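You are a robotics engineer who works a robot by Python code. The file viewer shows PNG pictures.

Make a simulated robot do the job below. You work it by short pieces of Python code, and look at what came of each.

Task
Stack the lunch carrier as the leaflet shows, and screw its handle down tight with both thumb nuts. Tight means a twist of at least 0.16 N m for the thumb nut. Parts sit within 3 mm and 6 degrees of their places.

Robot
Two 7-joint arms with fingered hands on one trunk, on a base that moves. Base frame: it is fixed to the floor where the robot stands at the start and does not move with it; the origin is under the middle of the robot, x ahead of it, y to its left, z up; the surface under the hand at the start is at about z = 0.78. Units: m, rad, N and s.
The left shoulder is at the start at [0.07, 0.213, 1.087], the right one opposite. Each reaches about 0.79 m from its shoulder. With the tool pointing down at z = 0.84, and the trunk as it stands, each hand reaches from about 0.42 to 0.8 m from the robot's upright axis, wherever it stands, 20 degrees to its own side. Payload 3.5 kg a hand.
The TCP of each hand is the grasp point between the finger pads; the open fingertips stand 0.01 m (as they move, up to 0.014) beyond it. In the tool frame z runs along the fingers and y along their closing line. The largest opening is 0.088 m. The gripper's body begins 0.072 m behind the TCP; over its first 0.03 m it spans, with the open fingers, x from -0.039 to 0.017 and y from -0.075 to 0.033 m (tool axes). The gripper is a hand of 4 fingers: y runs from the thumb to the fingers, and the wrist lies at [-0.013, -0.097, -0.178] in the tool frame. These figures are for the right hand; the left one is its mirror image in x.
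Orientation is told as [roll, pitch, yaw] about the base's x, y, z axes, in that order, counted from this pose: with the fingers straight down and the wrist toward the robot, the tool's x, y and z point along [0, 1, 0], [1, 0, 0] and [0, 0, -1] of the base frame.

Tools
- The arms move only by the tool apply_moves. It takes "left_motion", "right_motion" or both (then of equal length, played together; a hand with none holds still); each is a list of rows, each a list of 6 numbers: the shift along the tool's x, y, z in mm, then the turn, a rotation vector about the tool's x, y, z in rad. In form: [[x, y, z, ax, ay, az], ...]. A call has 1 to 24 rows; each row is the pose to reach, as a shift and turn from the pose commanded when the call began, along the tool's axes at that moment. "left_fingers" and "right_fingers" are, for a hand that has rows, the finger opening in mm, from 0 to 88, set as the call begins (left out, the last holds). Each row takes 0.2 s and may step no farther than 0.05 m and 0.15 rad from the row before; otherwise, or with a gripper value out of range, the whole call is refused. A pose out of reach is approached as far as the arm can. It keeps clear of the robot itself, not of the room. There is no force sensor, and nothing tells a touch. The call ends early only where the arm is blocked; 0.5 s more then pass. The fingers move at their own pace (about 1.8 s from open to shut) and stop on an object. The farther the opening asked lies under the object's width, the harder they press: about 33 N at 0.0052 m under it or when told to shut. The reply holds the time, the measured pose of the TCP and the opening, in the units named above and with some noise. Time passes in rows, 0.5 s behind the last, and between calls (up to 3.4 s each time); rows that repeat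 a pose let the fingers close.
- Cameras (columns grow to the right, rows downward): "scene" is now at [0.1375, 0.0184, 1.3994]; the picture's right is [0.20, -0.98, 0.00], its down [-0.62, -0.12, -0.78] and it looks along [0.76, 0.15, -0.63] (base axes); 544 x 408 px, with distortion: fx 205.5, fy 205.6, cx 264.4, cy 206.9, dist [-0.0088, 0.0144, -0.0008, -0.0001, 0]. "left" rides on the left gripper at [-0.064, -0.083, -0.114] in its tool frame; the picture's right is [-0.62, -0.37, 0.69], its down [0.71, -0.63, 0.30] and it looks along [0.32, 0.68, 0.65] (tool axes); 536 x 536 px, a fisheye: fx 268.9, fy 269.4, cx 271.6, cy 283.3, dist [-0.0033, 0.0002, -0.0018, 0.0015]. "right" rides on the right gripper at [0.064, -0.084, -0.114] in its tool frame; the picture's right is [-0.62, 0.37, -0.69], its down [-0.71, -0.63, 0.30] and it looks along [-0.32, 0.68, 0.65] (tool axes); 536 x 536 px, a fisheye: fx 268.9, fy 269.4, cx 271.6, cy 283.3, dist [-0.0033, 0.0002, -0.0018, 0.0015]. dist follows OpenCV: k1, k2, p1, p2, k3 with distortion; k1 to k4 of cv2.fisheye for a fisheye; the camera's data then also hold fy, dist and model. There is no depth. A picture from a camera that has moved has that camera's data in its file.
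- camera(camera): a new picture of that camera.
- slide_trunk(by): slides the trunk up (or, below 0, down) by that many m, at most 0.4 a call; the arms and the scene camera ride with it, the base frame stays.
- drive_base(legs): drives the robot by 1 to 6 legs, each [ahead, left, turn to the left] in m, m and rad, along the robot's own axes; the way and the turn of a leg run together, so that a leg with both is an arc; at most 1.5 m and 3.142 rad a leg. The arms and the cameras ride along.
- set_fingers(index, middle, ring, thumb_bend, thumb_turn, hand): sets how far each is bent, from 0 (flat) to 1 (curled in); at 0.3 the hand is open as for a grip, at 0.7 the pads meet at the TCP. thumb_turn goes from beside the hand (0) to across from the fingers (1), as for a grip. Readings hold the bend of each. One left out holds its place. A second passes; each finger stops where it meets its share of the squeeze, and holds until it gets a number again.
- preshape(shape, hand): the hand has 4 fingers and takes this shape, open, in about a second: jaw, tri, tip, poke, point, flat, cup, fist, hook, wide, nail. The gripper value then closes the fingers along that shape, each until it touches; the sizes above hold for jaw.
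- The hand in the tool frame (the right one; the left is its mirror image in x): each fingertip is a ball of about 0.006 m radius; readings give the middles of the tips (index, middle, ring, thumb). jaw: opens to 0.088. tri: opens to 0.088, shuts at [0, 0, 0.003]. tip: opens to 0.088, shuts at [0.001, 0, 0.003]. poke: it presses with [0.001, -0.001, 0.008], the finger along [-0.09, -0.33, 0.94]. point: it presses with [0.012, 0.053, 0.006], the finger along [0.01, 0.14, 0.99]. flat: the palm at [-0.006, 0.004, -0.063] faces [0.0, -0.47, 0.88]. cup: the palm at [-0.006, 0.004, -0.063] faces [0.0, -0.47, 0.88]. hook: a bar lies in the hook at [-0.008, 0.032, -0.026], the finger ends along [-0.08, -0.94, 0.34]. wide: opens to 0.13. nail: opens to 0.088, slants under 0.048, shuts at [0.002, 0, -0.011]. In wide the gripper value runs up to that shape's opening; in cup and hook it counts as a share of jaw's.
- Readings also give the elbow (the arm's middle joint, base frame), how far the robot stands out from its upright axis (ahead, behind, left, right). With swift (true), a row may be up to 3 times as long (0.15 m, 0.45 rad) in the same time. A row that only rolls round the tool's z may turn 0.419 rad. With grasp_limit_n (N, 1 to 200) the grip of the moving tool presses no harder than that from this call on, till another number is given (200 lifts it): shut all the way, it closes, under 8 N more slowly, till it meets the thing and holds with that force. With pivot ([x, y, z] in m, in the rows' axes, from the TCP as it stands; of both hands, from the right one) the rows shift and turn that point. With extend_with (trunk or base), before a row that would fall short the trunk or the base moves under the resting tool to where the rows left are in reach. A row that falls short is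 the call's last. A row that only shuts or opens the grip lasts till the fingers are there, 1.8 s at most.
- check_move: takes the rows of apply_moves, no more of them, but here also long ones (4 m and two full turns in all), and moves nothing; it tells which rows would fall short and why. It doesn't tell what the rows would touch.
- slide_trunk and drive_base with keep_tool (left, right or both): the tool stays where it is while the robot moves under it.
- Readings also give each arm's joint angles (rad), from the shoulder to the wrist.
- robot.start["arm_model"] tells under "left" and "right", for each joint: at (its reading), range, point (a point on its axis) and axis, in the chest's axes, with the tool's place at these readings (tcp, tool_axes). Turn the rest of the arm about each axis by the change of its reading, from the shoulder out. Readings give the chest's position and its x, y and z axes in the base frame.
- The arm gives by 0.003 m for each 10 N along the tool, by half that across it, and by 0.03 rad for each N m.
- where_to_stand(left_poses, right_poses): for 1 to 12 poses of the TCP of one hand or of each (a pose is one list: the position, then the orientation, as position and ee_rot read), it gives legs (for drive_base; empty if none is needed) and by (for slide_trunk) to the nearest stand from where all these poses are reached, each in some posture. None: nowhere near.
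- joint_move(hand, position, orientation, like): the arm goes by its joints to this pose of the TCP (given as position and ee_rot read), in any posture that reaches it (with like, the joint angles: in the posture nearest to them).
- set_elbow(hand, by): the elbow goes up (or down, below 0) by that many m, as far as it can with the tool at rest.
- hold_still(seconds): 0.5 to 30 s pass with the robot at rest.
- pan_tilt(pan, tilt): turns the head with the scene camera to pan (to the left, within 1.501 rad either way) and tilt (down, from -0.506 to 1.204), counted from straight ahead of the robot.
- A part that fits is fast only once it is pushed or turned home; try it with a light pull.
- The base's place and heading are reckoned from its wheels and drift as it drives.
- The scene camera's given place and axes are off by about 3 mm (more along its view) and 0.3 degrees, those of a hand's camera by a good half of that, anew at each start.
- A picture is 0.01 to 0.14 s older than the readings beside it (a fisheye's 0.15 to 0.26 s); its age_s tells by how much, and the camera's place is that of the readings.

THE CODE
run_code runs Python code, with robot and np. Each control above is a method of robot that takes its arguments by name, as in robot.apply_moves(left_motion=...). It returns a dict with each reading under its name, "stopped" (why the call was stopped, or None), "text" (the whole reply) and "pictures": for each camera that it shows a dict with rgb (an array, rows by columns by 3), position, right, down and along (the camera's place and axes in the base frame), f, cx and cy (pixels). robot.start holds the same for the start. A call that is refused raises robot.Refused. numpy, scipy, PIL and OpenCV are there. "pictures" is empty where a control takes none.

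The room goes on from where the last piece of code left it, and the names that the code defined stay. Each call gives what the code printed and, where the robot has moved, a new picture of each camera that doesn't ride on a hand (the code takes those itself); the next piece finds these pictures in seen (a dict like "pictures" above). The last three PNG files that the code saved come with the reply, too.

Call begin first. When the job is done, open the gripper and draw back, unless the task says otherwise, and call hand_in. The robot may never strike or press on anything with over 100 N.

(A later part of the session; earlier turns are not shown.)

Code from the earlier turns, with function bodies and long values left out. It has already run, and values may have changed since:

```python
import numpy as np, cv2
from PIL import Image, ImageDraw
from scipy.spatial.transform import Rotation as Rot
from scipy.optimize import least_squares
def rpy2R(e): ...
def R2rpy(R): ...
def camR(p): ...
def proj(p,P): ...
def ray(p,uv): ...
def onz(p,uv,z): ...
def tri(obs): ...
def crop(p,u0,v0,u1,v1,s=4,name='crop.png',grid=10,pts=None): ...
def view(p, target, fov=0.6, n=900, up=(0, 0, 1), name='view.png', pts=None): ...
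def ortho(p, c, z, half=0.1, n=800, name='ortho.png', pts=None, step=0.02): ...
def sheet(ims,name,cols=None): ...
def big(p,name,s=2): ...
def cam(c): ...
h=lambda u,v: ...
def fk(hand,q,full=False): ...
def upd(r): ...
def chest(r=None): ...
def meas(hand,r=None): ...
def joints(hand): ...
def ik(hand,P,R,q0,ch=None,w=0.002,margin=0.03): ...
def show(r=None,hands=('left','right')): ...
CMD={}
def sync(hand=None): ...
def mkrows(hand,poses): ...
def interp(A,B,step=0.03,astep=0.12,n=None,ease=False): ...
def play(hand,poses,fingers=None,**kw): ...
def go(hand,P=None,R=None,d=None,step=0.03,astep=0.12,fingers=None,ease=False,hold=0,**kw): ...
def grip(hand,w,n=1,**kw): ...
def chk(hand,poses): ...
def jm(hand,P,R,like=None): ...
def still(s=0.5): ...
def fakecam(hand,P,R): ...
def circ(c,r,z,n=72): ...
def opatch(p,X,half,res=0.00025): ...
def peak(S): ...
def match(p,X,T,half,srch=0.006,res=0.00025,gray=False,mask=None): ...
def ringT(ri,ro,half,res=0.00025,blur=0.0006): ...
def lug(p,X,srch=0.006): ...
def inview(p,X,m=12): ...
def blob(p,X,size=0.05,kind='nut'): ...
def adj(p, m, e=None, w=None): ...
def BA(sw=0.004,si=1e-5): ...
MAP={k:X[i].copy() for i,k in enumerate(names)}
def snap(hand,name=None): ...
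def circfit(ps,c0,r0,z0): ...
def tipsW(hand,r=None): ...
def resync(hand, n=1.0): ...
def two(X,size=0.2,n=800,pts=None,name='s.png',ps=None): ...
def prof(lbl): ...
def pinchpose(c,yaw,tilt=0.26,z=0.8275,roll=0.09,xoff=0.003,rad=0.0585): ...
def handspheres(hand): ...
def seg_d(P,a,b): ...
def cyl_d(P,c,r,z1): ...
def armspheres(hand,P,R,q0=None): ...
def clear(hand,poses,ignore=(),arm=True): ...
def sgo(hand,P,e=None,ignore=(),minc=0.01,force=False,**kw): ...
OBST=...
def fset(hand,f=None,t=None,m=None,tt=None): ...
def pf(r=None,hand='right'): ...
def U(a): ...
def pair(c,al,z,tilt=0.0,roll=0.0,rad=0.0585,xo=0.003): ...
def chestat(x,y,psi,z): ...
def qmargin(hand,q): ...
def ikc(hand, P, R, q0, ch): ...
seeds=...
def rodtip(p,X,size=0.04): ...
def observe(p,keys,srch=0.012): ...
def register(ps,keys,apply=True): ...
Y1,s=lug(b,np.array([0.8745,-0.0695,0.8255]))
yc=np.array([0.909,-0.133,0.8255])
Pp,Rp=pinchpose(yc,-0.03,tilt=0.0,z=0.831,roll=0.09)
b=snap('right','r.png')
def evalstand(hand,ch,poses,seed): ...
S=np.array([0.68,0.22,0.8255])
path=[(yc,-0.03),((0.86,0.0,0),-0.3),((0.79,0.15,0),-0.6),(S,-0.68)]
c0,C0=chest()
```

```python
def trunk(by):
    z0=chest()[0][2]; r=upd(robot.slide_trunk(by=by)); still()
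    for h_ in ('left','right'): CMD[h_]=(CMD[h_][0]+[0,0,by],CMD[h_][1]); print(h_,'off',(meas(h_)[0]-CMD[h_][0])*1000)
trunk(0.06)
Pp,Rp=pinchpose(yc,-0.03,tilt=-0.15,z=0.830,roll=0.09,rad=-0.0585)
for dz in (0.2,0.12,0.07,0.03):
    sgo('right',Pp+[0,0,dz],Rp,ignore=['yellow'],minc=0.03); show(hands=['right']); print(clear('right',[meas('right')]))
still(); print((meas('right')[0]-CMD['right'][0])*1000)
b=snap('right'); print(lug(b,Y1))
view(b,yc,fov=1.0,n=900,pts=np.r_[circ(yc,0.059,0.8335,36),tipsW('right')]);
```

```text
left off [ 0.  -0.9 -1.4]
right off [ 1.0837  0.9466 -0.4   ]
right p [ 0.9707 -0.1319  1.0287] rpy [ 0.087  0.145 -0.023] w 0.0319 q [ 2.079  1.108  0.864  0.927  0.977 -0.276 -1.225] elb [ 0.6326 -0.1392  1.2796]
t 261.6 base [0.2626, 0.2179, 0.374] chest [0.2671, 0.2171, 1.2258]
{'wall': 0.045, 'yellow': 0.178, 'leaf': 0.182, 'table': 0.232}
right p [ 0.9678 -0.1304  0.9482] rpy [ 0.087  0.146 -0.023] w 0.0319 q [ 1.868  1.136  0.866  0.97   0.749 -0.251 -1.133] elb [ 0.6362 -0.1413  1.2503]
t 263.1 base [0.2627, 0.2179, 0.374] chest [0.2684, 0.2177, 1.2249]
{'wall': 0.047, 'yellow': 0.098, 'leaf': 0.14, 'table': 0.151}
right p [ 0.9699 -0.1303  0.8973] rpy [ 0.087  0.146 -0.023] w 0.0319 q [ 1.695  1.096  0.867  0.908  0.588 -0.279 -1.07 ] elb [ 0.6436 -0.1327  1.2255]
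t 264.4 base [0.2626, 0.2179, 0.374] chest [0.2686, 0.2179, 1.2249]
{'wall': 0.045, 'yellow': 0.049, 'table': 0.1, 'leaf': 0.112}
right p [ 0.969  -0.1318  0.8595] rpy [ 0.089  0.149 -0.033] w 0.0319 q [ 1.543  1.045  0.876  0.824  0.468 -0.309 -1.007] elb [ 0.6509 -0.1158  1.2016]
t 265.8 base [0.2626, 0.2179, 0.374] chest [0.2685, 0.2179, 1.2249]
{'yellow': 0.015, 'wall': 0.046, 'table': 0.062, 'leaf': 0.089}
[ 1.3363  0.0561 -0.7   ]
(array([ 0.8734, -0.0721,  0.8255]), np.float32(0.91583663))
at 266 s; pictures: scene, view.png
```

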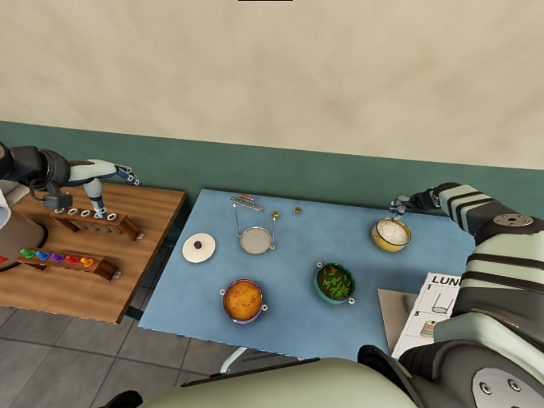

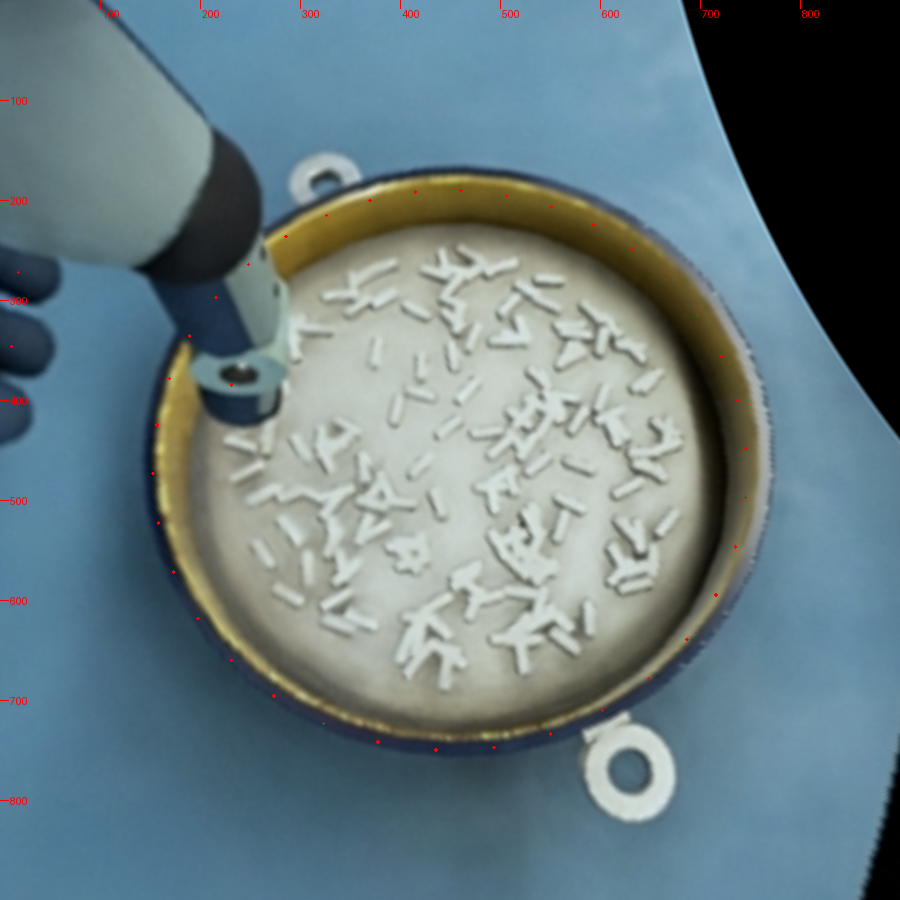

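```python
Y1,s1=lug(b,Y1); Y2,s2=lug(b,np.array([0.9425,-0.2,0.8255])); print(Y1,Y2,s1,s2,np.linalg.norm(Y1-Y2))
yc=(Y1+Y2)/2; lamy=np.arctan2(*(Y1-Y2)[[1,0]]); lam=np.arctan2(*(MAP['rodL']-MAP['rodR'])[[1,0]]); print(np.degrees([lamy,lam]))
resync('right',0.7)
Pp,Rp=pinchpose(yc,-0.03,tilt=-0.15,z=0.831,roll=0.09,rad=-0.0585)
go('right',Pp+[0,0,0.02],Rp); go('right',Pp,Rp,step=0.006,hold=1); pf()
pf(grip('right',0,4,grasp_limit_n=20))
yend=-0.03+lam-lamy
way=[(yc,-0.03),((0.87,-0.02,0),-0.03+0.3*(yend+0.03)),((0.82,0.13,0),-0.03+0.7*(yend+0.03)),((0.76,0.2,0),yend),((0.68,0.225,0),yend)]
poses=[]; last=CMD['right']
for i,(c,yw) in enumerate(way):
    nx=pinchpose(c,yw,tilt=-0.15,z=0.833,roll=0.09,rad=-0.0585); poses+=interp(last,nx,0.008,0.03); last=nx
print(len(poses),clear('right',poses[::3],ignore=['yellow']))
cs=np.array([p_[0]-0.0585*U(R2rpy(p_[1])[2]) for p_ in poses]); cs[:,2]=0.8255
print('tin to green',np.linalg.norm((cs-(MAP['g1']+MAP['g2'])/2)[:,:2],axis=1).min(),'g1',np.linalg.norm((cs-MAP['g1'])[:,:2],axis=1).min(),'rodR',np.linalg.norm((cs-MAP['rodR'])[:,:2],axis=1).min(),'n2',np.linalg.norm((cs-MAP['n2'])[:,:2],axis=1).min())
ll=np.array([c_+s_*0.0727*U(R2rpy(p_[1])[2]+0.03+lamy) for c_,p_ in zip(cs,poses) for s_ in (1,-1)])
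print('lug to green',np.linalg.norm((ll-(MAP['g1']+MAP['g2'])/2)[:,:2],axis=1).min(),'g1',np.linalg.norm((ll-MAP['g1'])[:,:2],axis=1).min(),'rodR',np.linalg.norm((ll-MAP['rodR'])[:,:2],axis=1).min())
```

```text
[ 0.8734 -0.0721  0.8255] [ 0.9411 -0.1985  0.8255] 0.91583663 0.563337 0.1434331426457351
[118.1505  80.7313]
268.1 0.0319 [ 0.0213  0.0219  0.0231 -0.023   0.003   0.0033  0.      0.0023] [0.55, 0.56, 0.55, 0.56, 1.0] [0.9655, -0.1325, 0.8309] [0.089, 0.151, -0.033]
271.3 0.0022 [ 0.0047  0.0061  0.0033 -0.0038  0.0026  0.0035  0.      0.0024] [0.71, 0.7, 0.71, 0.71, 1.0] [0.9657, -0.132, 0.8307] [0.091, 0.15, -0.027]
57 {'rodR': 0.02, 'green': 0.036, 'table': 0.038, 'wall': 0.058}
tin to green 0.14747738586321626 g1 0.08136226527604125 rodR 0.1035280852509462 n2 0.17443757931936948
lug to green 0.07546171578556839 g1 0.009418474341660089 rodR 0.03176106731860221
at 271 s; pictures: scene
```

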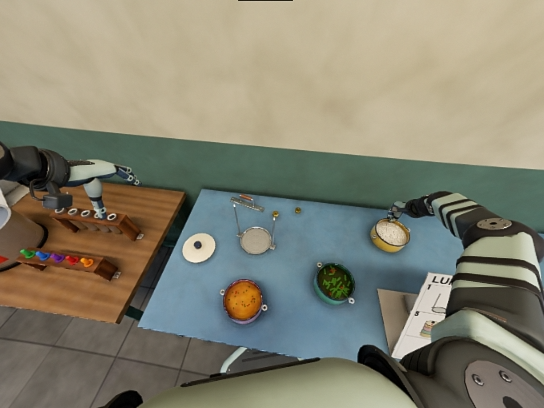

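```python
S=np.array([0.80,0.16,0.8255])
way=[(yc,-0.03),((0.875,-0.01,0),-0.03+0.5*(yend+0.03)),(S,yend)]
poses=[]; last=CMD['right']
for i,(c,yw) in enumerate(way):
    nx=pinchpose(c,yw,tilt=-0.15,z=0.833,roll=0.09,rad=-0.0585); poses+=interp(last,nx,0.008,0.03); last=nx
print(len(poses),clear('right',poses[::3],ignore=['yellow']))
play('right',poses[:12]); pf(); print(clear('right',[meas('right')],ignore=['yellow']))
b=snap('right'); P,R=meas('right'); c=P-0.0585*U(R2rpy(R)[2]); 
view(b,c,fov=1.2,n=700,pts=np.r_[circ(c,0.059,0.8335,36),tipsW('right')]);
```

```text
38 {'table': 0.038, 'wall': 0.058, 'leaf': 0.071, 'rodR': 0.094}
274.3 0.0018 [ 0.0067  0.0061  0.0033 -0.0037  0.002   0.0035  0.      0.0024] [0.71, 0.7, 0.71, 0.72, 1.0] [0.9403, -0.0526, 0.8335] [0.09, 0.149, -0.265]
{'table': 0.038, 'wall': 0.077, 'leaf': 0.081, 'green': 0.191}
at 274 s; pictures: scene, view.png
```

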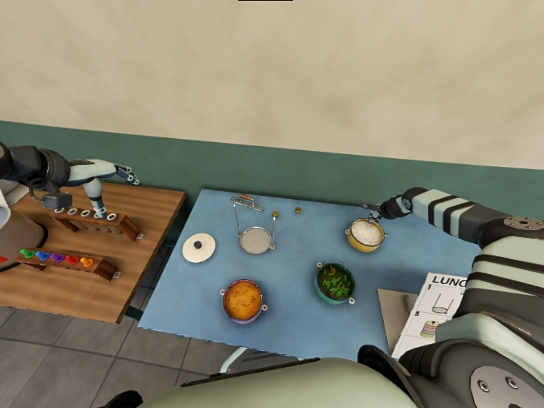

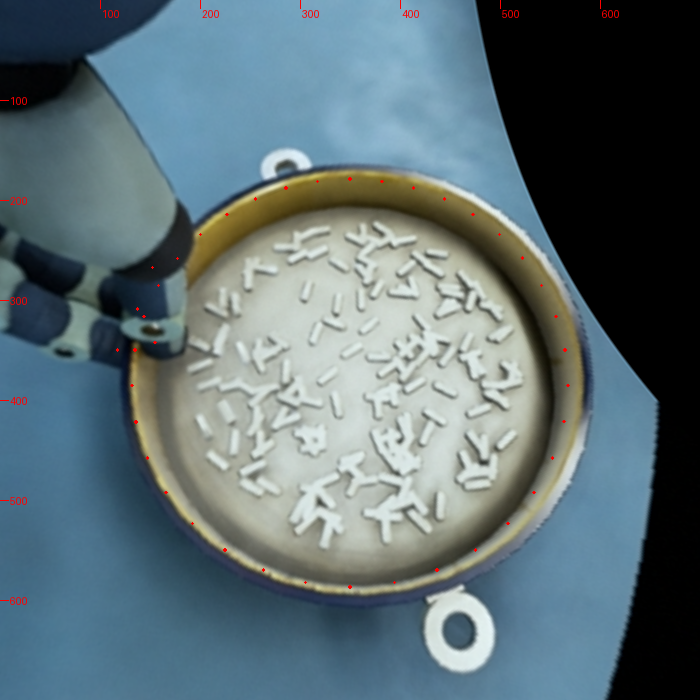

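```python
play('right',poses[12:]); pf()
go('right',d=[0,0,-0.002],step=0.002)
pf(grip('right',30,3))
go('right',d=[0,0,0.05],step=0.01); still()
b=snap('right')
Y1,s1=lug(b,S+0.0725*U(lam),0.015); Y2,s2=lug(b,S-0.0725*U(lam),0.015); print(Y1,Y2,s1,s2,np.linalg.norm(Y1-Y2))
yc=(Y1+Y2)/2; lamy=np.arctan2(*(Y1-Y2)[[1,0]]); print(yc,np.degrees(lamy)); OBST['yellow']=('cyl',yc,0.063,0.835)
view(b,yc,fov=1.1,n=700,pts=np.r_[circ(yc,0.06,0.8325,36),[Y1,Y2]]); show()
```

```text
281.1 0.0007 [ 0.0036  0.0046  0.0016 -0.0049  0.001   0.0026 -0.0005  0.0019] [0.71, 0.7, 0.71, 0.71, 1.0] [0.8483, 0.1266, 0.8332] [0.088, 0.152, -0.682]
283.7 0.0318 [ 0.0209  0.0205  0.0205 -0.022   0.0028  0.0029  0.0003  0.0027] [0.57, 0.57, 0.56, 0.55, 1.0] [0.8474, 0.1268, 0.8308] [0.089, 0.153, -0.684]
[0.8161 0.2354 0.8255] [0.7802 0.0955 0.8255] 0.95168877 0.8037823 0.14440032556456792
[0.7981 0.1655 0.8255] 75.59529418236968
left p [0.6037 0.6243 1.1798] rpy [ 0.001 -0.002 -0.106] w 0.0876 q [ 2.967  0.061 -0.429  2.049 -0.567 -0.405 -0.55 ] elb [0.3117 0.4982 1.5088]
right p [0.847  0.1281 0.8806] rpy [ 0.088  0.152 -0.683] w 0.0318 q [1.686 0.71  1.049 1.688 1.276 0.442 0.522] elb [ 0.6949 -0.0284  1.2388]
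t 286.1 base [0.2626, 0.2179, 0.374] chest [0.2675, 0.2187, 1.2248]
at 286 s; pictures: scene, view.png
```

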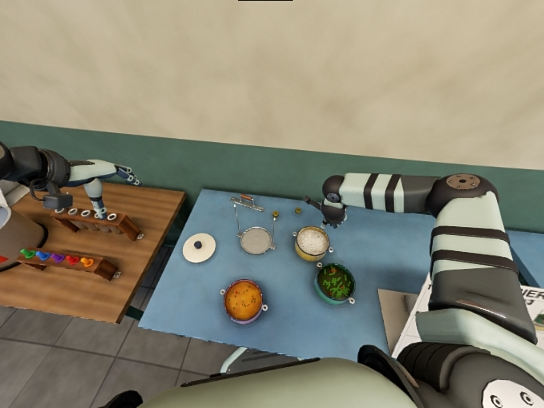

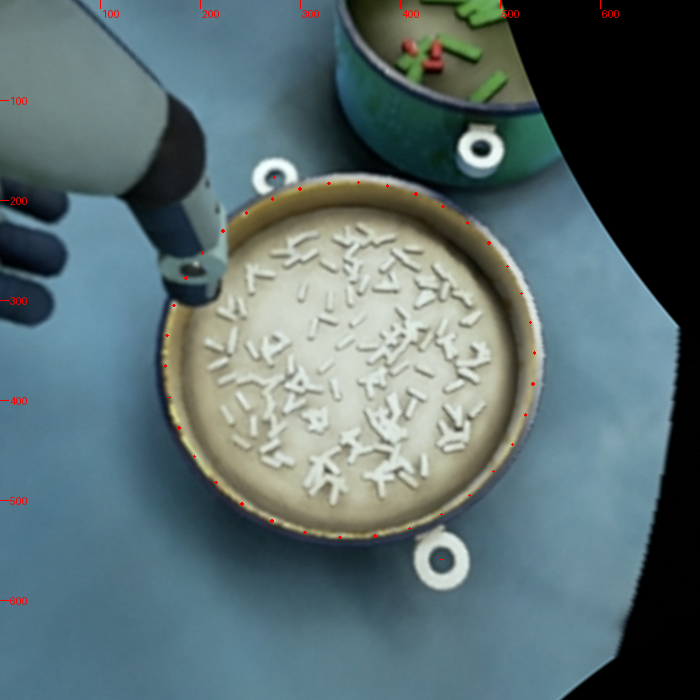

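```python
YV=[b]
sgo('right',(0.86,0.12,0.93),(0,0,-0.2)); still(); YV.append(snap('right'))
sgo('right',(0.86,0.12,0.95),(0,0,0.6)); still(); YV.append(snap('right'))
sgo('right',(0.85,0.12,0.95),(0,0,1.4)); still(); YV.append(snap('right')); show(hands=['right'])
al=lamy+np.radians(55)
PR=pair(yc,al,0.831)
sgo('right',PR['right'][0]+[0.01,-0.02,0.12],PR['right'][1]); still(); YV.append(snap('right')); show(hands=['right'])
sheet([Image.fromarray(p['rgb']) for p in YV[1:]],'s.png',2)
```

```text
right p [0.8502 0.1212 0.9511] rpy [ 0.004 -0.007  1.401] w 0.0318 q [ 2.002  1.063  0.757  1.604  0.506 -0.466 -1.883] elb [ 0.6422 -0.1267  1.2743]
t 295.2 base [0.2626, 0.2179, 0.374] chest [0.2673, 0.2176, 1.2263]
right p [0.8437 0.0983 0.9521] rpy [ 0.004 -0.001  2.279] w 0.0318 q [ 1.988  0.682  0.433  1.201  0.456 -1.196 -2.606] elb [ 0.6813 -0.034   1.2953]
t 298.7 base [0.2626, 0.2179, 0.374] chest [0.2678, 0.2183, 1.2245]
at 299 s; pictures: scene, s.png
```

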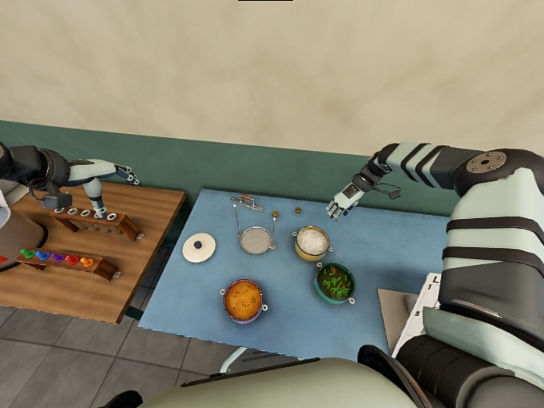

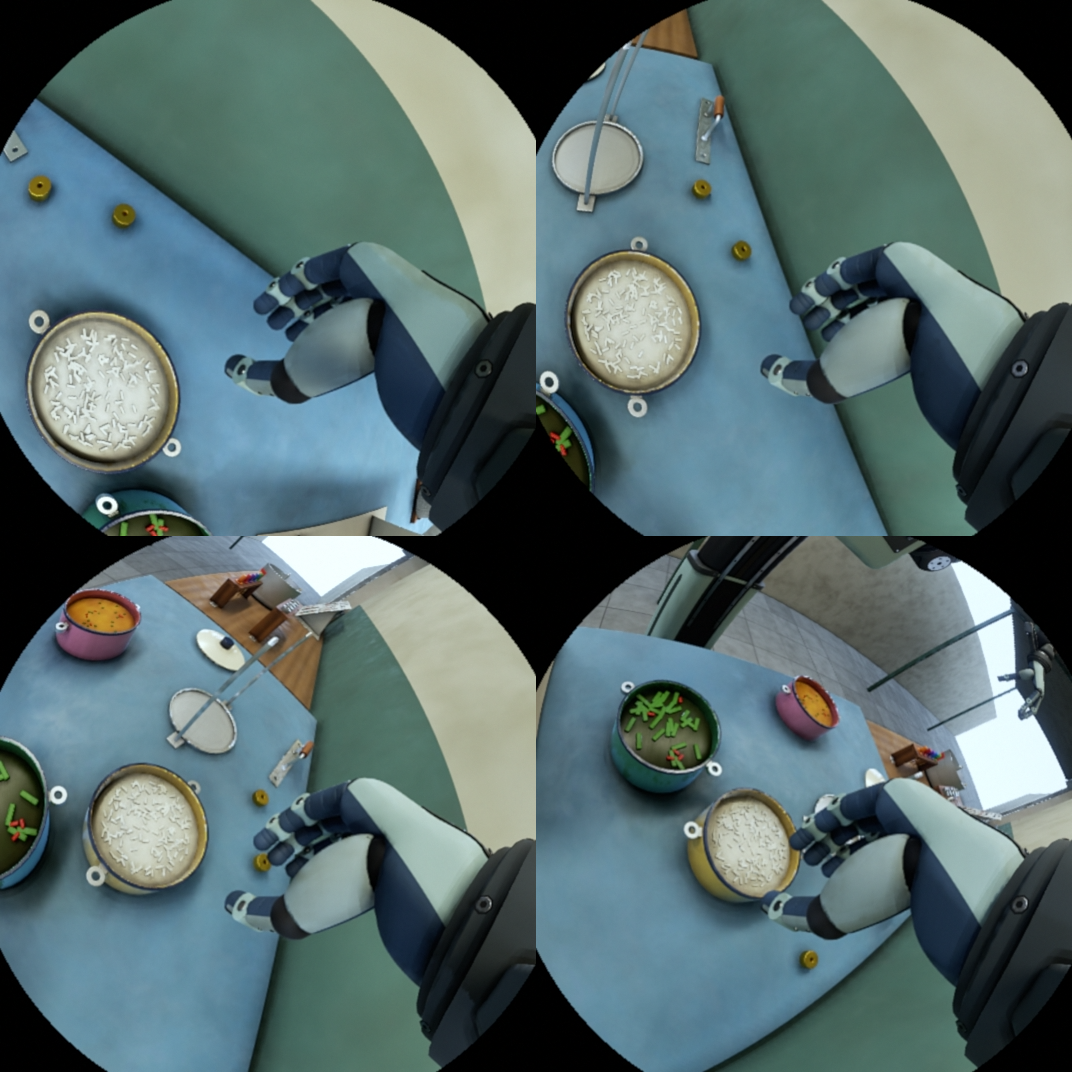

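```python
LV=[]
grip('left',32,1)
for P,e in [((0.70,0.56,1.04),(0,0,-0.2)),((0.64,0.46,0.98),(0,0,0.0)),((0.66,0.34,0.97),(0,0,-0.1)),((0.70,0.24,0.97),(0,0,-0.3))]:
    sgo('left',P,e); still(); LV.append(snap('left'))
show(); print((meas('left')[0]-CMD['left'][0])*1000)
sheet([Image.fromarray(p['rgb']) for p in LV],'s.png',2)
```

```text
left p [0.7022 0.2399 0.9683] rpy [-0.004 -0.005 -0.298] w 0.0326 q [ 2.145 -0.246  0.942  1.838  0.579  0.286 -0.178] elb [0.5155 0.4442 1.3638]
right p [0.8439 0.0979 0.9519] rpy [ 0.004 -0.001  2.279] w 0.0318 q [ 1.986  0.682  0.436  1.204  0.456 -1.19  -2.604] elb [ 0.6834 -0.037   1.3003]
t 312.5 base [0.2626, 0.2179, 0.374] chest [0.269, 0.2165, 1.2265]
[ 2.2 -0.1 -1.7]
at 313 s; pictures: scene, s.png
```

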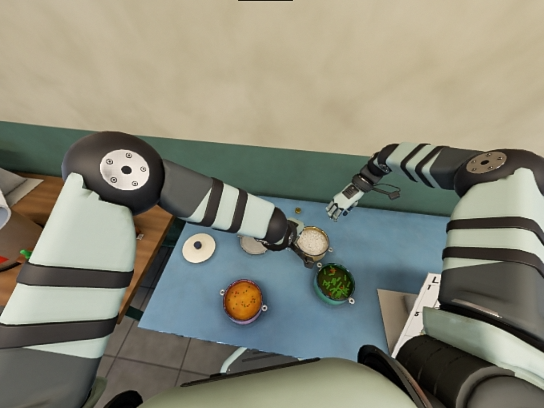

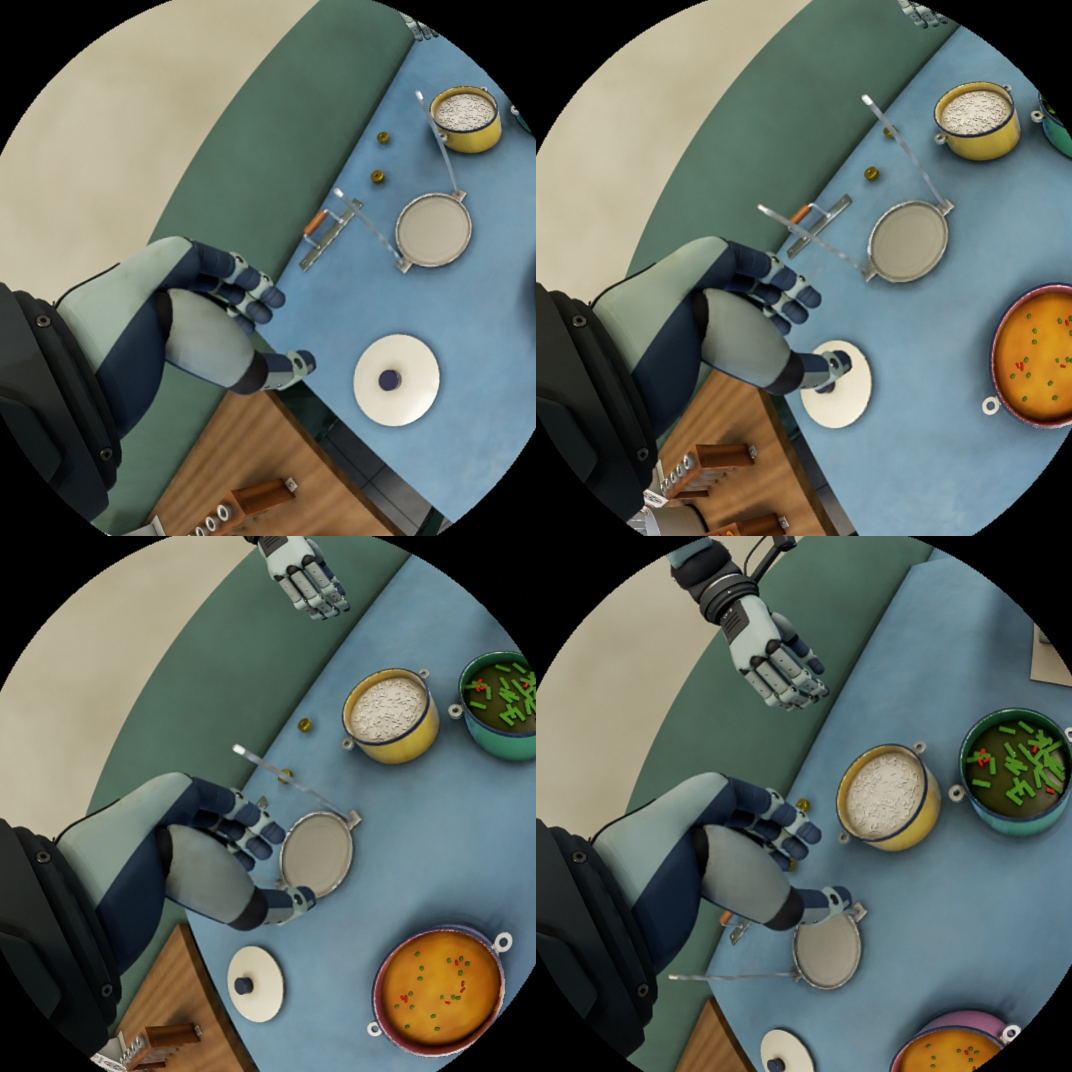

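```python
lib6=r'''
def ppatch(p,X,ax,half,res=0.00025):
    n=int(round(2*half/res))+1; g=np.linspace(half,-half,n)
    A,B=np.meshgrid(g,g,indexing='ij'); W=X+A.reshape(-1,1)*ax[:,0]+B.reshape(-1,1)*ax[:,1]
    m=proj(p,W).reshape(n,n,2).astype(np.float32)
    return cv2.remap(p['rgb'].astype(np.float32),m[...,0],m[...,1],cv2.INTER_CUBIC)
def hp(I,s=8):
    return I-cv2.GaussianBlur(I,(0,0),s)
def pmatch(p,X,ax,T,half,srch=0.003,res=0.00025):
    I=hp(ppatch(p,X,ax,half+srch,res))
    S=np.nan_to_num(cv2.matchTemplate(I,T,cv2.TM_CCOEFF_NORMED)); i,j,s=peak(S); k=(S.shape[0]-1)/2
    return X-(i-k)*res*ax[:,0]-(j-k)*res*ax[:,1],s
def pose_adj(p,e): return adj(p,np.zeros(6),e)
def bundle(ps,obs,pts,prior=None,sp=0.0006,sr=0.0009):
    # obs: (picture index, name, uv, sigma)
    nm=sorted({o[1] for o in obs}); ix={k:i for i,k in enumerate(nm)}; X0=np.array([pts[k] for k in nm]); nP=len(ps)
    sig=np.array([(prior or {}).get(k,0.01) for k in nm])[:,None]
    by=[[o for o in obs if o[0]==i] for i in range(nP)]
    def f(x):
        X=X0+x[:X0.size].reshape(-1,3); E=x[X0.size:].reshape(-1,6); r=[]
        for i in range(nP):
            if by[i]: r.append(((proj(pose_adj(ps[i],E[i]),X[[ix[o[1]] for o in by[i]]])-np.array([o[2] for o in by[i]]))/np.array([[o[3]] for o in by[i]])).ravel())
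        return np.concatenate(r+[((X-X0)/sig).ravel(),(E/np.r_[[sp]*3,[sr]*3]).ravel()])
    s=least_squares(f,np.zeros(X0.size+6*nP),loss='soft_l1',f_scale=1.5,x_scale=0.001,max_nfev=25)
    r=f(s.x)[:2*len(obs)].reshape(-1,2); oo=[o for b_ in by for o in b_]
    print('BA n',len(obs),'med',np.median(abs(r)).round(2),'outliers',[(o[0],o[1],round(float(np.hypot(*e)*o[3]),1)) for o,e in zip(oo,r) if np.hypot(*e)>3])
    X=X0+s.x[:X0.size].reshape(-1,3); E=s.x[X0.size:].reshape(-1,6)
    return {k:X[ix[k]] for k in nm},[pose_adj(p,e) for p,e in zip(ps,E)],E
def pickfeat(p,c,z,rmax=0.043,n=14,dist=0.016):
    I=ppatch(p,np.array([c[0],c[1],z]),np.eye(3),0.06); g=hp(I)[...,1]; N=I.shape[0]; yy,xx=np.mgrid[:N,:N]
    e=cv2.GaussianBlur(cv2.cornerMinEigenVal(cv2.GaussianBlur(g,(0,0),1.5),15),(0,0),10); e[np.hypot(yy-N//2,xx-N//2)*0.00025>rmax]=0; out=[]
    for k in range(n):
        i,j=np.unravel_index(np.argmax(e),e.shape)
        if e[i,j]<=0: break
        out.append(np.array([c[0]+0.06-i*0.00025,c[1]+0.06-j*0.00025,z])); e[np.hypot(yy-i,xx-j)*0.00025<dist]=0
    return out
HALF=0.009
def refpatch(p,X,ax): 
    return hp(ppatch(p,X,ax,HALF+0.003))[12:-12,12:-12].copy()
def tinmodel(ps,ref,L,Rr,world=(),zf=0.8215,thr=0.6):
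    pts={'L':L.copy(),'R':Rr.copy()}; c=(L+Rr)/2
    for i,X in enumerate(pickfeat(ps[ref],c,zf)): pts[f'f{i}']=X
    uv0={k:proj(ps[ref],X)[0] for k,X in pts.items() if k[0]=='f'}
    for k in world: pts[k]=MAP[k].copy()
    cur=ps
    for it in range(2):
        obs=[]
        for k in uv0: pts[k]=onz(cur[ref],uv0[k],pts[k][2])
        T={k:refpatch(cur[ref],pts[k],np.eye(3)) for k in uv0}
        for i,p in enumerate(cur):
            for k in uv0:
                if not inview(p,pts[k]): continue
                Y,s=pmatch(p,pts[k],np.eye(3),T[k],HALF,0.005 if it==0 else 0.002)
                if s>thr: obs.append((i,k,proj(p,Y)[0],0.25))
            for k in 'LR':
                if inview(p,pts[k]):
                    Y,s=lug(p,pts[k],0.004)
                    if s>0.75: obs.append((i,k,proj(p,Y)[0],0.25 if s>0.85 else 0.5))
            obs+=[(i,k,uv,0.4) for k,uv in observe(p,world,0.005)]
        new,cur,E=bundle(ps,obs,pts,prior={k:0.002 for k in world}); pts.update(new)
    print('per picture',[sum(o[0]==i for o in obs) for i in range(len(ps))]); print('E',(E*1000).round(1))
    c=(pts['L']+pts['R'])/2; la=np.arctan2(*(pts['L']-pts['R'])[[1,0]]); Rt=Rot.from_euler('z',la).as_matrix()
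    M={'pts':{k:Rt.T@(pts[k]-c) for k in pts if k in ('L','R') or k[0]=='f'},'T':{k:refpatch(cur[ref],pts[k],Rt) for k in uv0},'pose':(c,Rt)}
    print('lugs',pts['L'],pts['R'],np.linalg.norm(pts['L']-pts['R']),'az',np.degrees(la),'z',np.round([pts[k][2] for k in uv0],4))
    return M,pts,cur
'''
open('lib6.py','w').write(lib6); exec(lib6)
MY,pts,cur=tinmodel(YV+LV,2,Y1,Y2,world=['n1','n2','rodR','rodL','g1','g2','p1','p2'])
for k in ['n1','n2','rodR','rodL','g1','g2','p1','p2']: print(k,pts[k],(pts[k]-MAP[k])*1000)
print(np.linalg.norm(pts['rodL']-pts['rodR']),np.degrees(np.arctan2(*(pts['rodL']-pts['rodR'])[[1,0]])),np.degrees(lam))
ims=[]
for k in ['rodR','rodL']:
    for i,p in enumerate(cur):
        X=pts[k]
        if inview(p,X):
            d=np.linalg.norm(X-p['position']); im=view(p,X,fov=0.03/d,n=200,name=None,pts=[X])['im']; ImageDraw.Draw(im).text((5,185),f"{k} {i}",fill=(255,255,0)); ims.append(im)
sheet(ims,'s.png',7)
```

```text
BA n 119 med 0.23 outliers [(8, 'n1', 3.7)]
BA n 117 med 0.23 outliers [(8, 'n1', 3.7)]
per picture [18, 19, 18, 21, 17, 4, 6, 7, 7]
E [[ 0.3  0.1 -0.1  0.   0.2  1. ]
 [ 0.5 -0.2 -0.2 -0.2 -0.2  0.1]
 [ 0.5  0.6 -0.   0.2 -0.2 -0.3]
 [ 1.  -0.5 -0.4 -0.6 -0.4 -0.5]
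 [-1.5  0.1  0.1 -0.1  0.4 -0.1]
 [-0.3 -0.3 -0.1 -0.   0.4 -0.1]
 [-0.9 -0.5  0.4 -0.1  0.3 -0.7]
 [ 0.1  0.8 -0.1  0.2 -0.2  0.1]
 [-0.2  0.1  0.3  0.4 -0.2  0.2]]
lugs [0.8163 0.2354 0.8264] [0.7809 0.0962 0.8267] 0.1436230510583875 az 75.71271538566612 z [0.8251 0.8252 0.8254 0.8253 0.8253 0.8251 0.8253 0.825  0.825  0.8256 0.8251 0.825  0.8252 0.8248]
n1 [0.9203 0.3305 0.7907] [0.2951 0.1026 1.1834]
n2 [0.9616 0.2369 0.7902] [0.2855 0.063  0.9815]
rodR [0.7654 0.3103 0.9764] [0.4754 0.4527 0.5174]
rodL [0.7878 0.4522 0.977 ] [-0.363   0.1334  0.7074]
g1 [0.7119 0.1324 0.8264] [-0.4951 -0.2599  0.9336]
g2 [0.614  0.0253 0.826 ] [-0.3893  0.6007  0.4511]
p1 [0.5474 0.4322 0.8258] [0.9218 0.1978 0.0104]
p2 [0.5329 0.2886 0.8271] [0.8274 0.3968 0.4639]
0.14369570472502824 81.04075488296323 80.73132736846362
at 313 s; pictures: s.png
```

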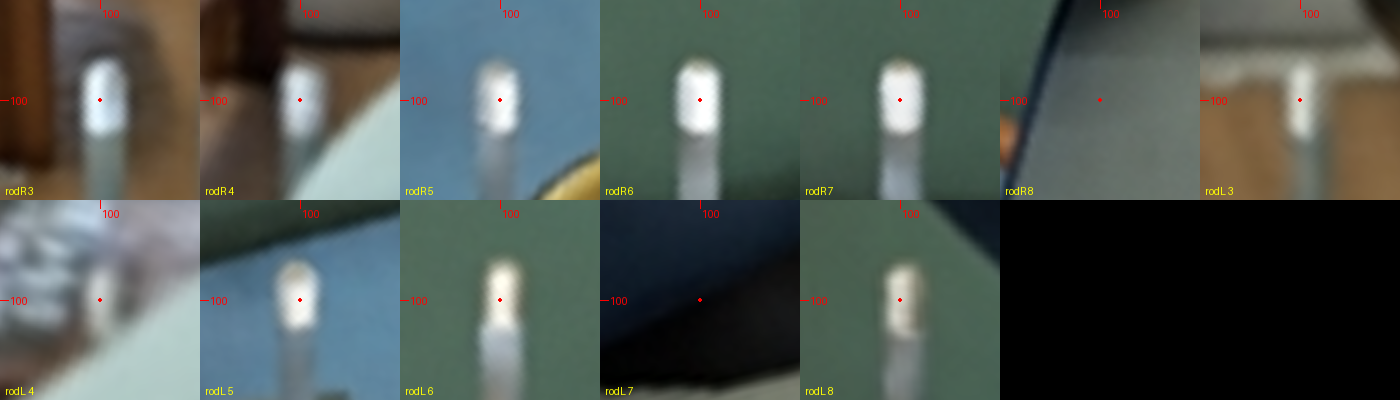

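```python
def rodoff(p,X,z0,z1,w=0.006,half=0.008,ret=False):
    d=np.array(X,float)-p['position']; d[2]=0; d/=np.linalg.norm(d); n=np.array([-d[1],d[0],0])
    s=np.arange(-half,half+1e-9,0.0001); zz=np.linspace(z1,z0,40)
    W=np.array([X[0],X[1],0])+s[None,:,None]*n+zz[:,None,None]*np.array([0,0,1.])
    m=proj(p,W.reshape(-1,3)).reshape(len(zz),len(s),2).astype(np.float32)
    I=cv2.remap(p['rgb'].astype(np.float32),m[...,0],m[...,1],cv2.INTER_CUBIC)
    # difference from the background at each side
    I=cv2.GaussianBlur(I,(0,0),1.5); G=np.linalg.norm(np.gradient(I,axis=1),axis=2); g=np.median(G,0)
    k=int(round(w/0.0001)); sc=np.sqrt(g[:-k]*g[k:]); j=np.argmax(sc); off=s[j]+w/2
    # refine each edge
    e=[]
    for c in (j,j+k):
        a=max(c-6,0); t=a+np.argmax(g[a:c+7]); e.append(s[t])
    out=((e[0]+e[1])/2,e[1]-e[0],sc[j]/ (np.median(g)+1e-6),n)
    return out+(I,) if ret else out
for k in ['rodR','rodL']:
    A=[];bb=[]
    for i,p in enumerate(cur):
        X=pts[k]
        if not inview(p,X-[0,0,0.03]): continue
        off,w_,qq,n=rodoff(p,X,0.93,0.968); ok=0.005<w_<0.007 and qq>2.0 and abs(off)<0.002
        print(k,i,round(off*1000,2),round(w_*1000,2),round(qq,1),n[:2].round(2),ok)
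        if ok: A.append(n[:2]); bb.append(off)
    dx=np.linalg.lstsq(np.array(A),np.array(bb),rcond=None)[0]; print(dx*1000,(np.array(A)@dx-bb)*1000); pts[k+'2']=pts[k]+np.r_[dx,0]
print(np.linalg.norm(pts['rodL2']-pts['rodR2']),np.degrees(np.arctan2(*(pts['rodL2']-pts['rodR2'])[[1,0]])))
```

```text
rodR 2 -0.6 5.8 3.3 [-1.    0.06] True
rodR 3 -0.65 5.7 5.8 [-1.   -0.02] True
rodR 4 4.05 5.1 5.4 [-0.97 -0.25] False
rodR 5 0.5 6.0 2.3 [0.78 0.62] True
rodR 6 0.5 5.8 10.9 [0.37 0.93] True
rodR 7 -0.1 5.6 5.7 [-0.13  0.99] True
rodR 8 1.8 5.4 1.5 [-0.55  0.84] False
[0.6403 0.1036] [-0.0336  0.0073  0.0653 -0.1659  0.1164]
rodL 3 -1.2 6.2 1.5 [-1.    0.04] False
rodL 4 1.2 6.6 1.3 [-0.99 -0.13] False
rodL 5 0.6 6.2 2.3 [0.31 0.95] True
rodL 6 -0.35 6.1 5.9 [-0.23  0.97] True
rodL 7 1.7 6.6 1.4 [-0.61  0.79] False
rodL 8 -0.65 5.5 4.4 [-0.8  0.6] True
[1.0608 0.1233] [-0.1489  0.2218 -0.1236]
0.14378121848770442 80.87648289540046
at 313 s; pictures: none, as the robot has not moved
```

```python
for k in ['n1','n2','g1','g2','p1','p2']: MAP[k]=pts[k].copy()
MAP['rodR']=pts['rodR2'].copy(); MAP['rodL']=pts['rodL2'].copy()
for k in ('rodR','rodL'): OBST[k]=('seg',(*MAP[k][:2],0.78),(*MAP[k][:2],0.979),0.003)
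fc=(MAP['rodR']+MAP['rodL'])/2; lam=np.arctan2(*(MAP['rodL']-MAP['rodR'])[[1,0]])
yc,Ry=MY['pose']; lamy=np.arctan2(Ry[1,0],Ry[0,0])
for off in (55,60,65):
  for zc in (1.225,1.165):
    c0,C0=chest(); ch=(np.array([c0[0],c0[1],zc]),C0)
    for hand in ('left','right'):
        ps=[pair(c,l_+np.radians(off),z,tilt=0.1,roll=0.09)[hand] for c,l_,z in [(yc,lamy,0.83),(yc,lamy,1.04),(fc,lam,1.04),(fc,lam,0.98),(fc,lam,0.83)]]
        print(off,zc,hand,evalstand(hand,ch,ps,joints(hand)),clear(hand,ps[-1:],ignore=['table'],arm=False) if zc>1.2 else clear(hand,ps[:1],ignore=['table','yellow'],arm=False))
```

```text
55 1.225 left m=0.25 e=0.000 leaf=0.330 elb=1.17 {'rodL': 0.015, 'rodR': 0.073, 'lid': 0.085, 'pink': 0.102}
55 1.225 right m=0.08 e=0.017 leaf=0.110 elb=1.10 {'rodR': 0.038, 'wall': 0.06, 'rodL': 0.064, 'yellow': 0.087}
55 1.165 left m=0.29 e=0.000 leaf=0.330 elb=1.16 {'rodR': 0.003, 'green': 0.077, 'other': 0.098, 'rodL': 0.11}
55 1.165 right m=0.42 e=0.000 leaf=0.103 elb=1.11 {'wall': 0.068, 'green': 0.088, 'other': 0.138, 'rodR': 0.151}
60 1.225 left m=0.26 e=0.000 leaf=0.321 elb=1.17 {'rodL': 0.02, 'rodR': 0.071, 'lid': 0.089, 'pink': 0.096}
60 1.225 right m=0.00 e=0.031 leaf=0.108 elb=1.10 {'rodR': 0.041, 'wall': 0.051, 'rodL': 0.061, 'yellow': 0.093}
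60 1.165 left m=0.30 e=0.000 leaf=0.321 elb=1.16 {'rodR': 0.016, 'green': 0.074, 'other': 0.097, 'pink': 0.123}
60 1.165 right m=0.31 e=0.009 leaf=0.104 elb=1.10 {'wall': 0.058, 'green': 0.091, 'other': 0.139, 'rodR': 0.149}
65 1.225 left m=0.27 e=0.000 leaf=0.312 elb=1.17 {'rodL': 0.025, 'rodR': 0.069, 'pink': 0.093, 'lid': 0.094}
65 1.225 right m=0.17 e=0.048 leaf=0.105 elb=1.14 {'wall': 0.042, 'rodR': 0.045, 'rodL': 0.058, 'yellow': 0.098}
65 1.165 left m=0.30 e=0.000 leaf=0.312 elb=1.16 {'rodR': 0.028, 'green': 0.071, 'other': 0.096, 'pink': 0.128}
65 1.165 right m=0.00 e=0.023 leaf=0.105 elb=1.06 {'wall': 0.049, 'green': 0.094, 'other': 0.139, 'rodR': 0.146}
at 313 s; pictures: none, as the robot has not moved
```

```python
for off in (60,63):
  for zc in (1.16,1.11):
    c0,C0=chest(); ch=(np.array([c0[0],c0[1],zc]),C0)
    for hand in ('left','right'):
        ps=[pair(c,l_+np.radians(off),z,tilt=0.0,roll=0.09)[hand] for c,l_,z in [(yc,lamy,0.83),(yc,lamy,1.04),(fc,lam,1.04),(fc,lam,0.98),(fc,lam,0.83)]]
        dmax=max(np.linalg.norm(P+R@np.array([0,-0.097,-0.178])-(ch[0]+C0@np.array([0.067,0.213*(1 if hand=='left' else -1),0]))) for P,R in ps)
        print(off,zc,hand,evalstand(hand,ch,ps,joints(hand)),round(dmax,3),clear(hand,ps[-1:],ignore=['table'],arm=False) if zc>1.15 else clear(hand,ps[:1],ignore=['table','yellow'],arm=False))
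```

```text
60 1.16 left m=0.24 e=0.000 leaf=0.314 elb=1.16 0.494 {'rodL': 0.018, 'rodR': 0.069, 'lid': 0.09, 'pink': 0.106}
60 1.16 right m=0.38 e=0.000 leaf=0.124 elb=1.11 0.576 {'rodR': 0.041, 'rodL': 0.058, 'wall': 0.063, 'other': 0.087}
60 1.11 left m=0.26 e=0.000 leaf=0.314 elb=1.15 0.482 {'rodR': 0.013, 'green': 0.074, 'other': 0.092, 'rodL': 0.129}
60 1.11 right m=0.29 e=0.000 leaf=0.109 elb=1.11 0.566 {'wall': 0.069, 'green': 0.09, 'other': 0.133, 'rodR': 0.146}
63 1.16 left m=0.25 e=0.000 leaf=0.309 elb=1.16 0.491 {'rodL': 0.021, 'rodR': 0.068, 'lid': 0.093, 'pink': 0.104}
63 1.16 right m=0.16 e=0.002 leaf=0.126 elb=1.08 0.583 {'rodR': 0.043, 'rodL': 0.057, 'wall': 0.058, 'other': 0.094}
63 1.11 left m=0.26 e=0.000 leaf=0.309 elb=1.15 0.478 {'rodR': 0.02, 'green': 0.072, 'other': 0.091, 'rodL': 0.136}
63 1.11 right m=0.21 e=0.000 leaf=0.111 elb=1.09 0.573 {'wall': 0.064, 'green': 0.092, 'other': 0.133, 'rodR': 0.144}
at 313 s; pictures: none, as the robot has not moved
```

```python
r=upd(robot.slide_trunk(by=-0.10,keep_tool='both')); still(); show()
for h_ in ('left','right'): print(h_,(meas(h_)[0]-CMD[h_][0])*1000)
OFF=np.radians(63)
def gpose(c,la,z): 
    a_=pair(c,la+OFF,z,roll=0.09); a_['left']=pair(c,la+OFF,z,roll=0.06)['left']; return a_
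GP=gpose(yc,lamy,0.8315)
for h_ in ('right','left'):
    sgo(h_,GP[h_][0]+[0,0,0.11],GP[h_][1]); sgo(h_,GP[h_][0]+[0,0,0.03],GP[h_][1],ignore=['yellow'])
still(); show()
for h_ in ('left','right'): print(h_,(meas(h_)[0]-CMD[h_][0])*1000,Rot.from_matrix(meas(h_)[1]@CMD[h_][1].T).as_rotvec()*1000)
a=snap('left'); b=snap('right')
two(yc,size=0.2,pts=np.r_[tipsW('left'),tipsW('right'),circ(yc,0.06,0.8335,36),[pts['L'],pts['R']]]);
```

```text
left p [0.7018 0.2401 0.9698] rpy [-0.004 -0.005 -0.298] w 0.0326 q [ 2.36  -0.129  1.101  1.864  0.663  0.051 -0.166] elb [0.4726 0.4614 1.3205]
right p [0.8442 0.0997 0.953 ] rpy [ 0.002 -0.001  2.279] w 0.0318 q [ 2.238  0.646  0.368  1.239  0.581 -1.342 -2.609] elb [ 0.6618 -0.0354  1.2526]
t 315.2 base [0.2626, 0.2179, 0.374] chest [0.2693, 0.2174, 1.1249]
left [ 1.8  0.1 -0.2]
right [0.2958 0.6216 2.    ]
left p [0.7538 0.2021 0.8611] rpy [-0.059  0.001 -0.719] w 0.0326 q [ 1.979 -0.251  0.869  1.457  0.267 -0.068 -0.745] elb [0.5321 0.4499 1.2189]
right p [0.8403 0.1242 0.8631] rpy [0.087 0.002 2.423] w 0.0318 q [ 1.958  0.508  0.374  1.103  0.429 -1.346 -2.608] elb [0.6924 0.0142 1.1972]
t 322.3 base [0.2626, 0.2179, 0.374] chest [0.2703, 0.2177, 1.1242]
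left [ 1.1246 -0.0516 -0.4   ] [1.4112 0.0927 1.5986]
right [-0.2905 -0.7509  1.6   ] [ 0.9381 -3.4814  2.0094]
at 322 s; pictures: scene, s.png
```

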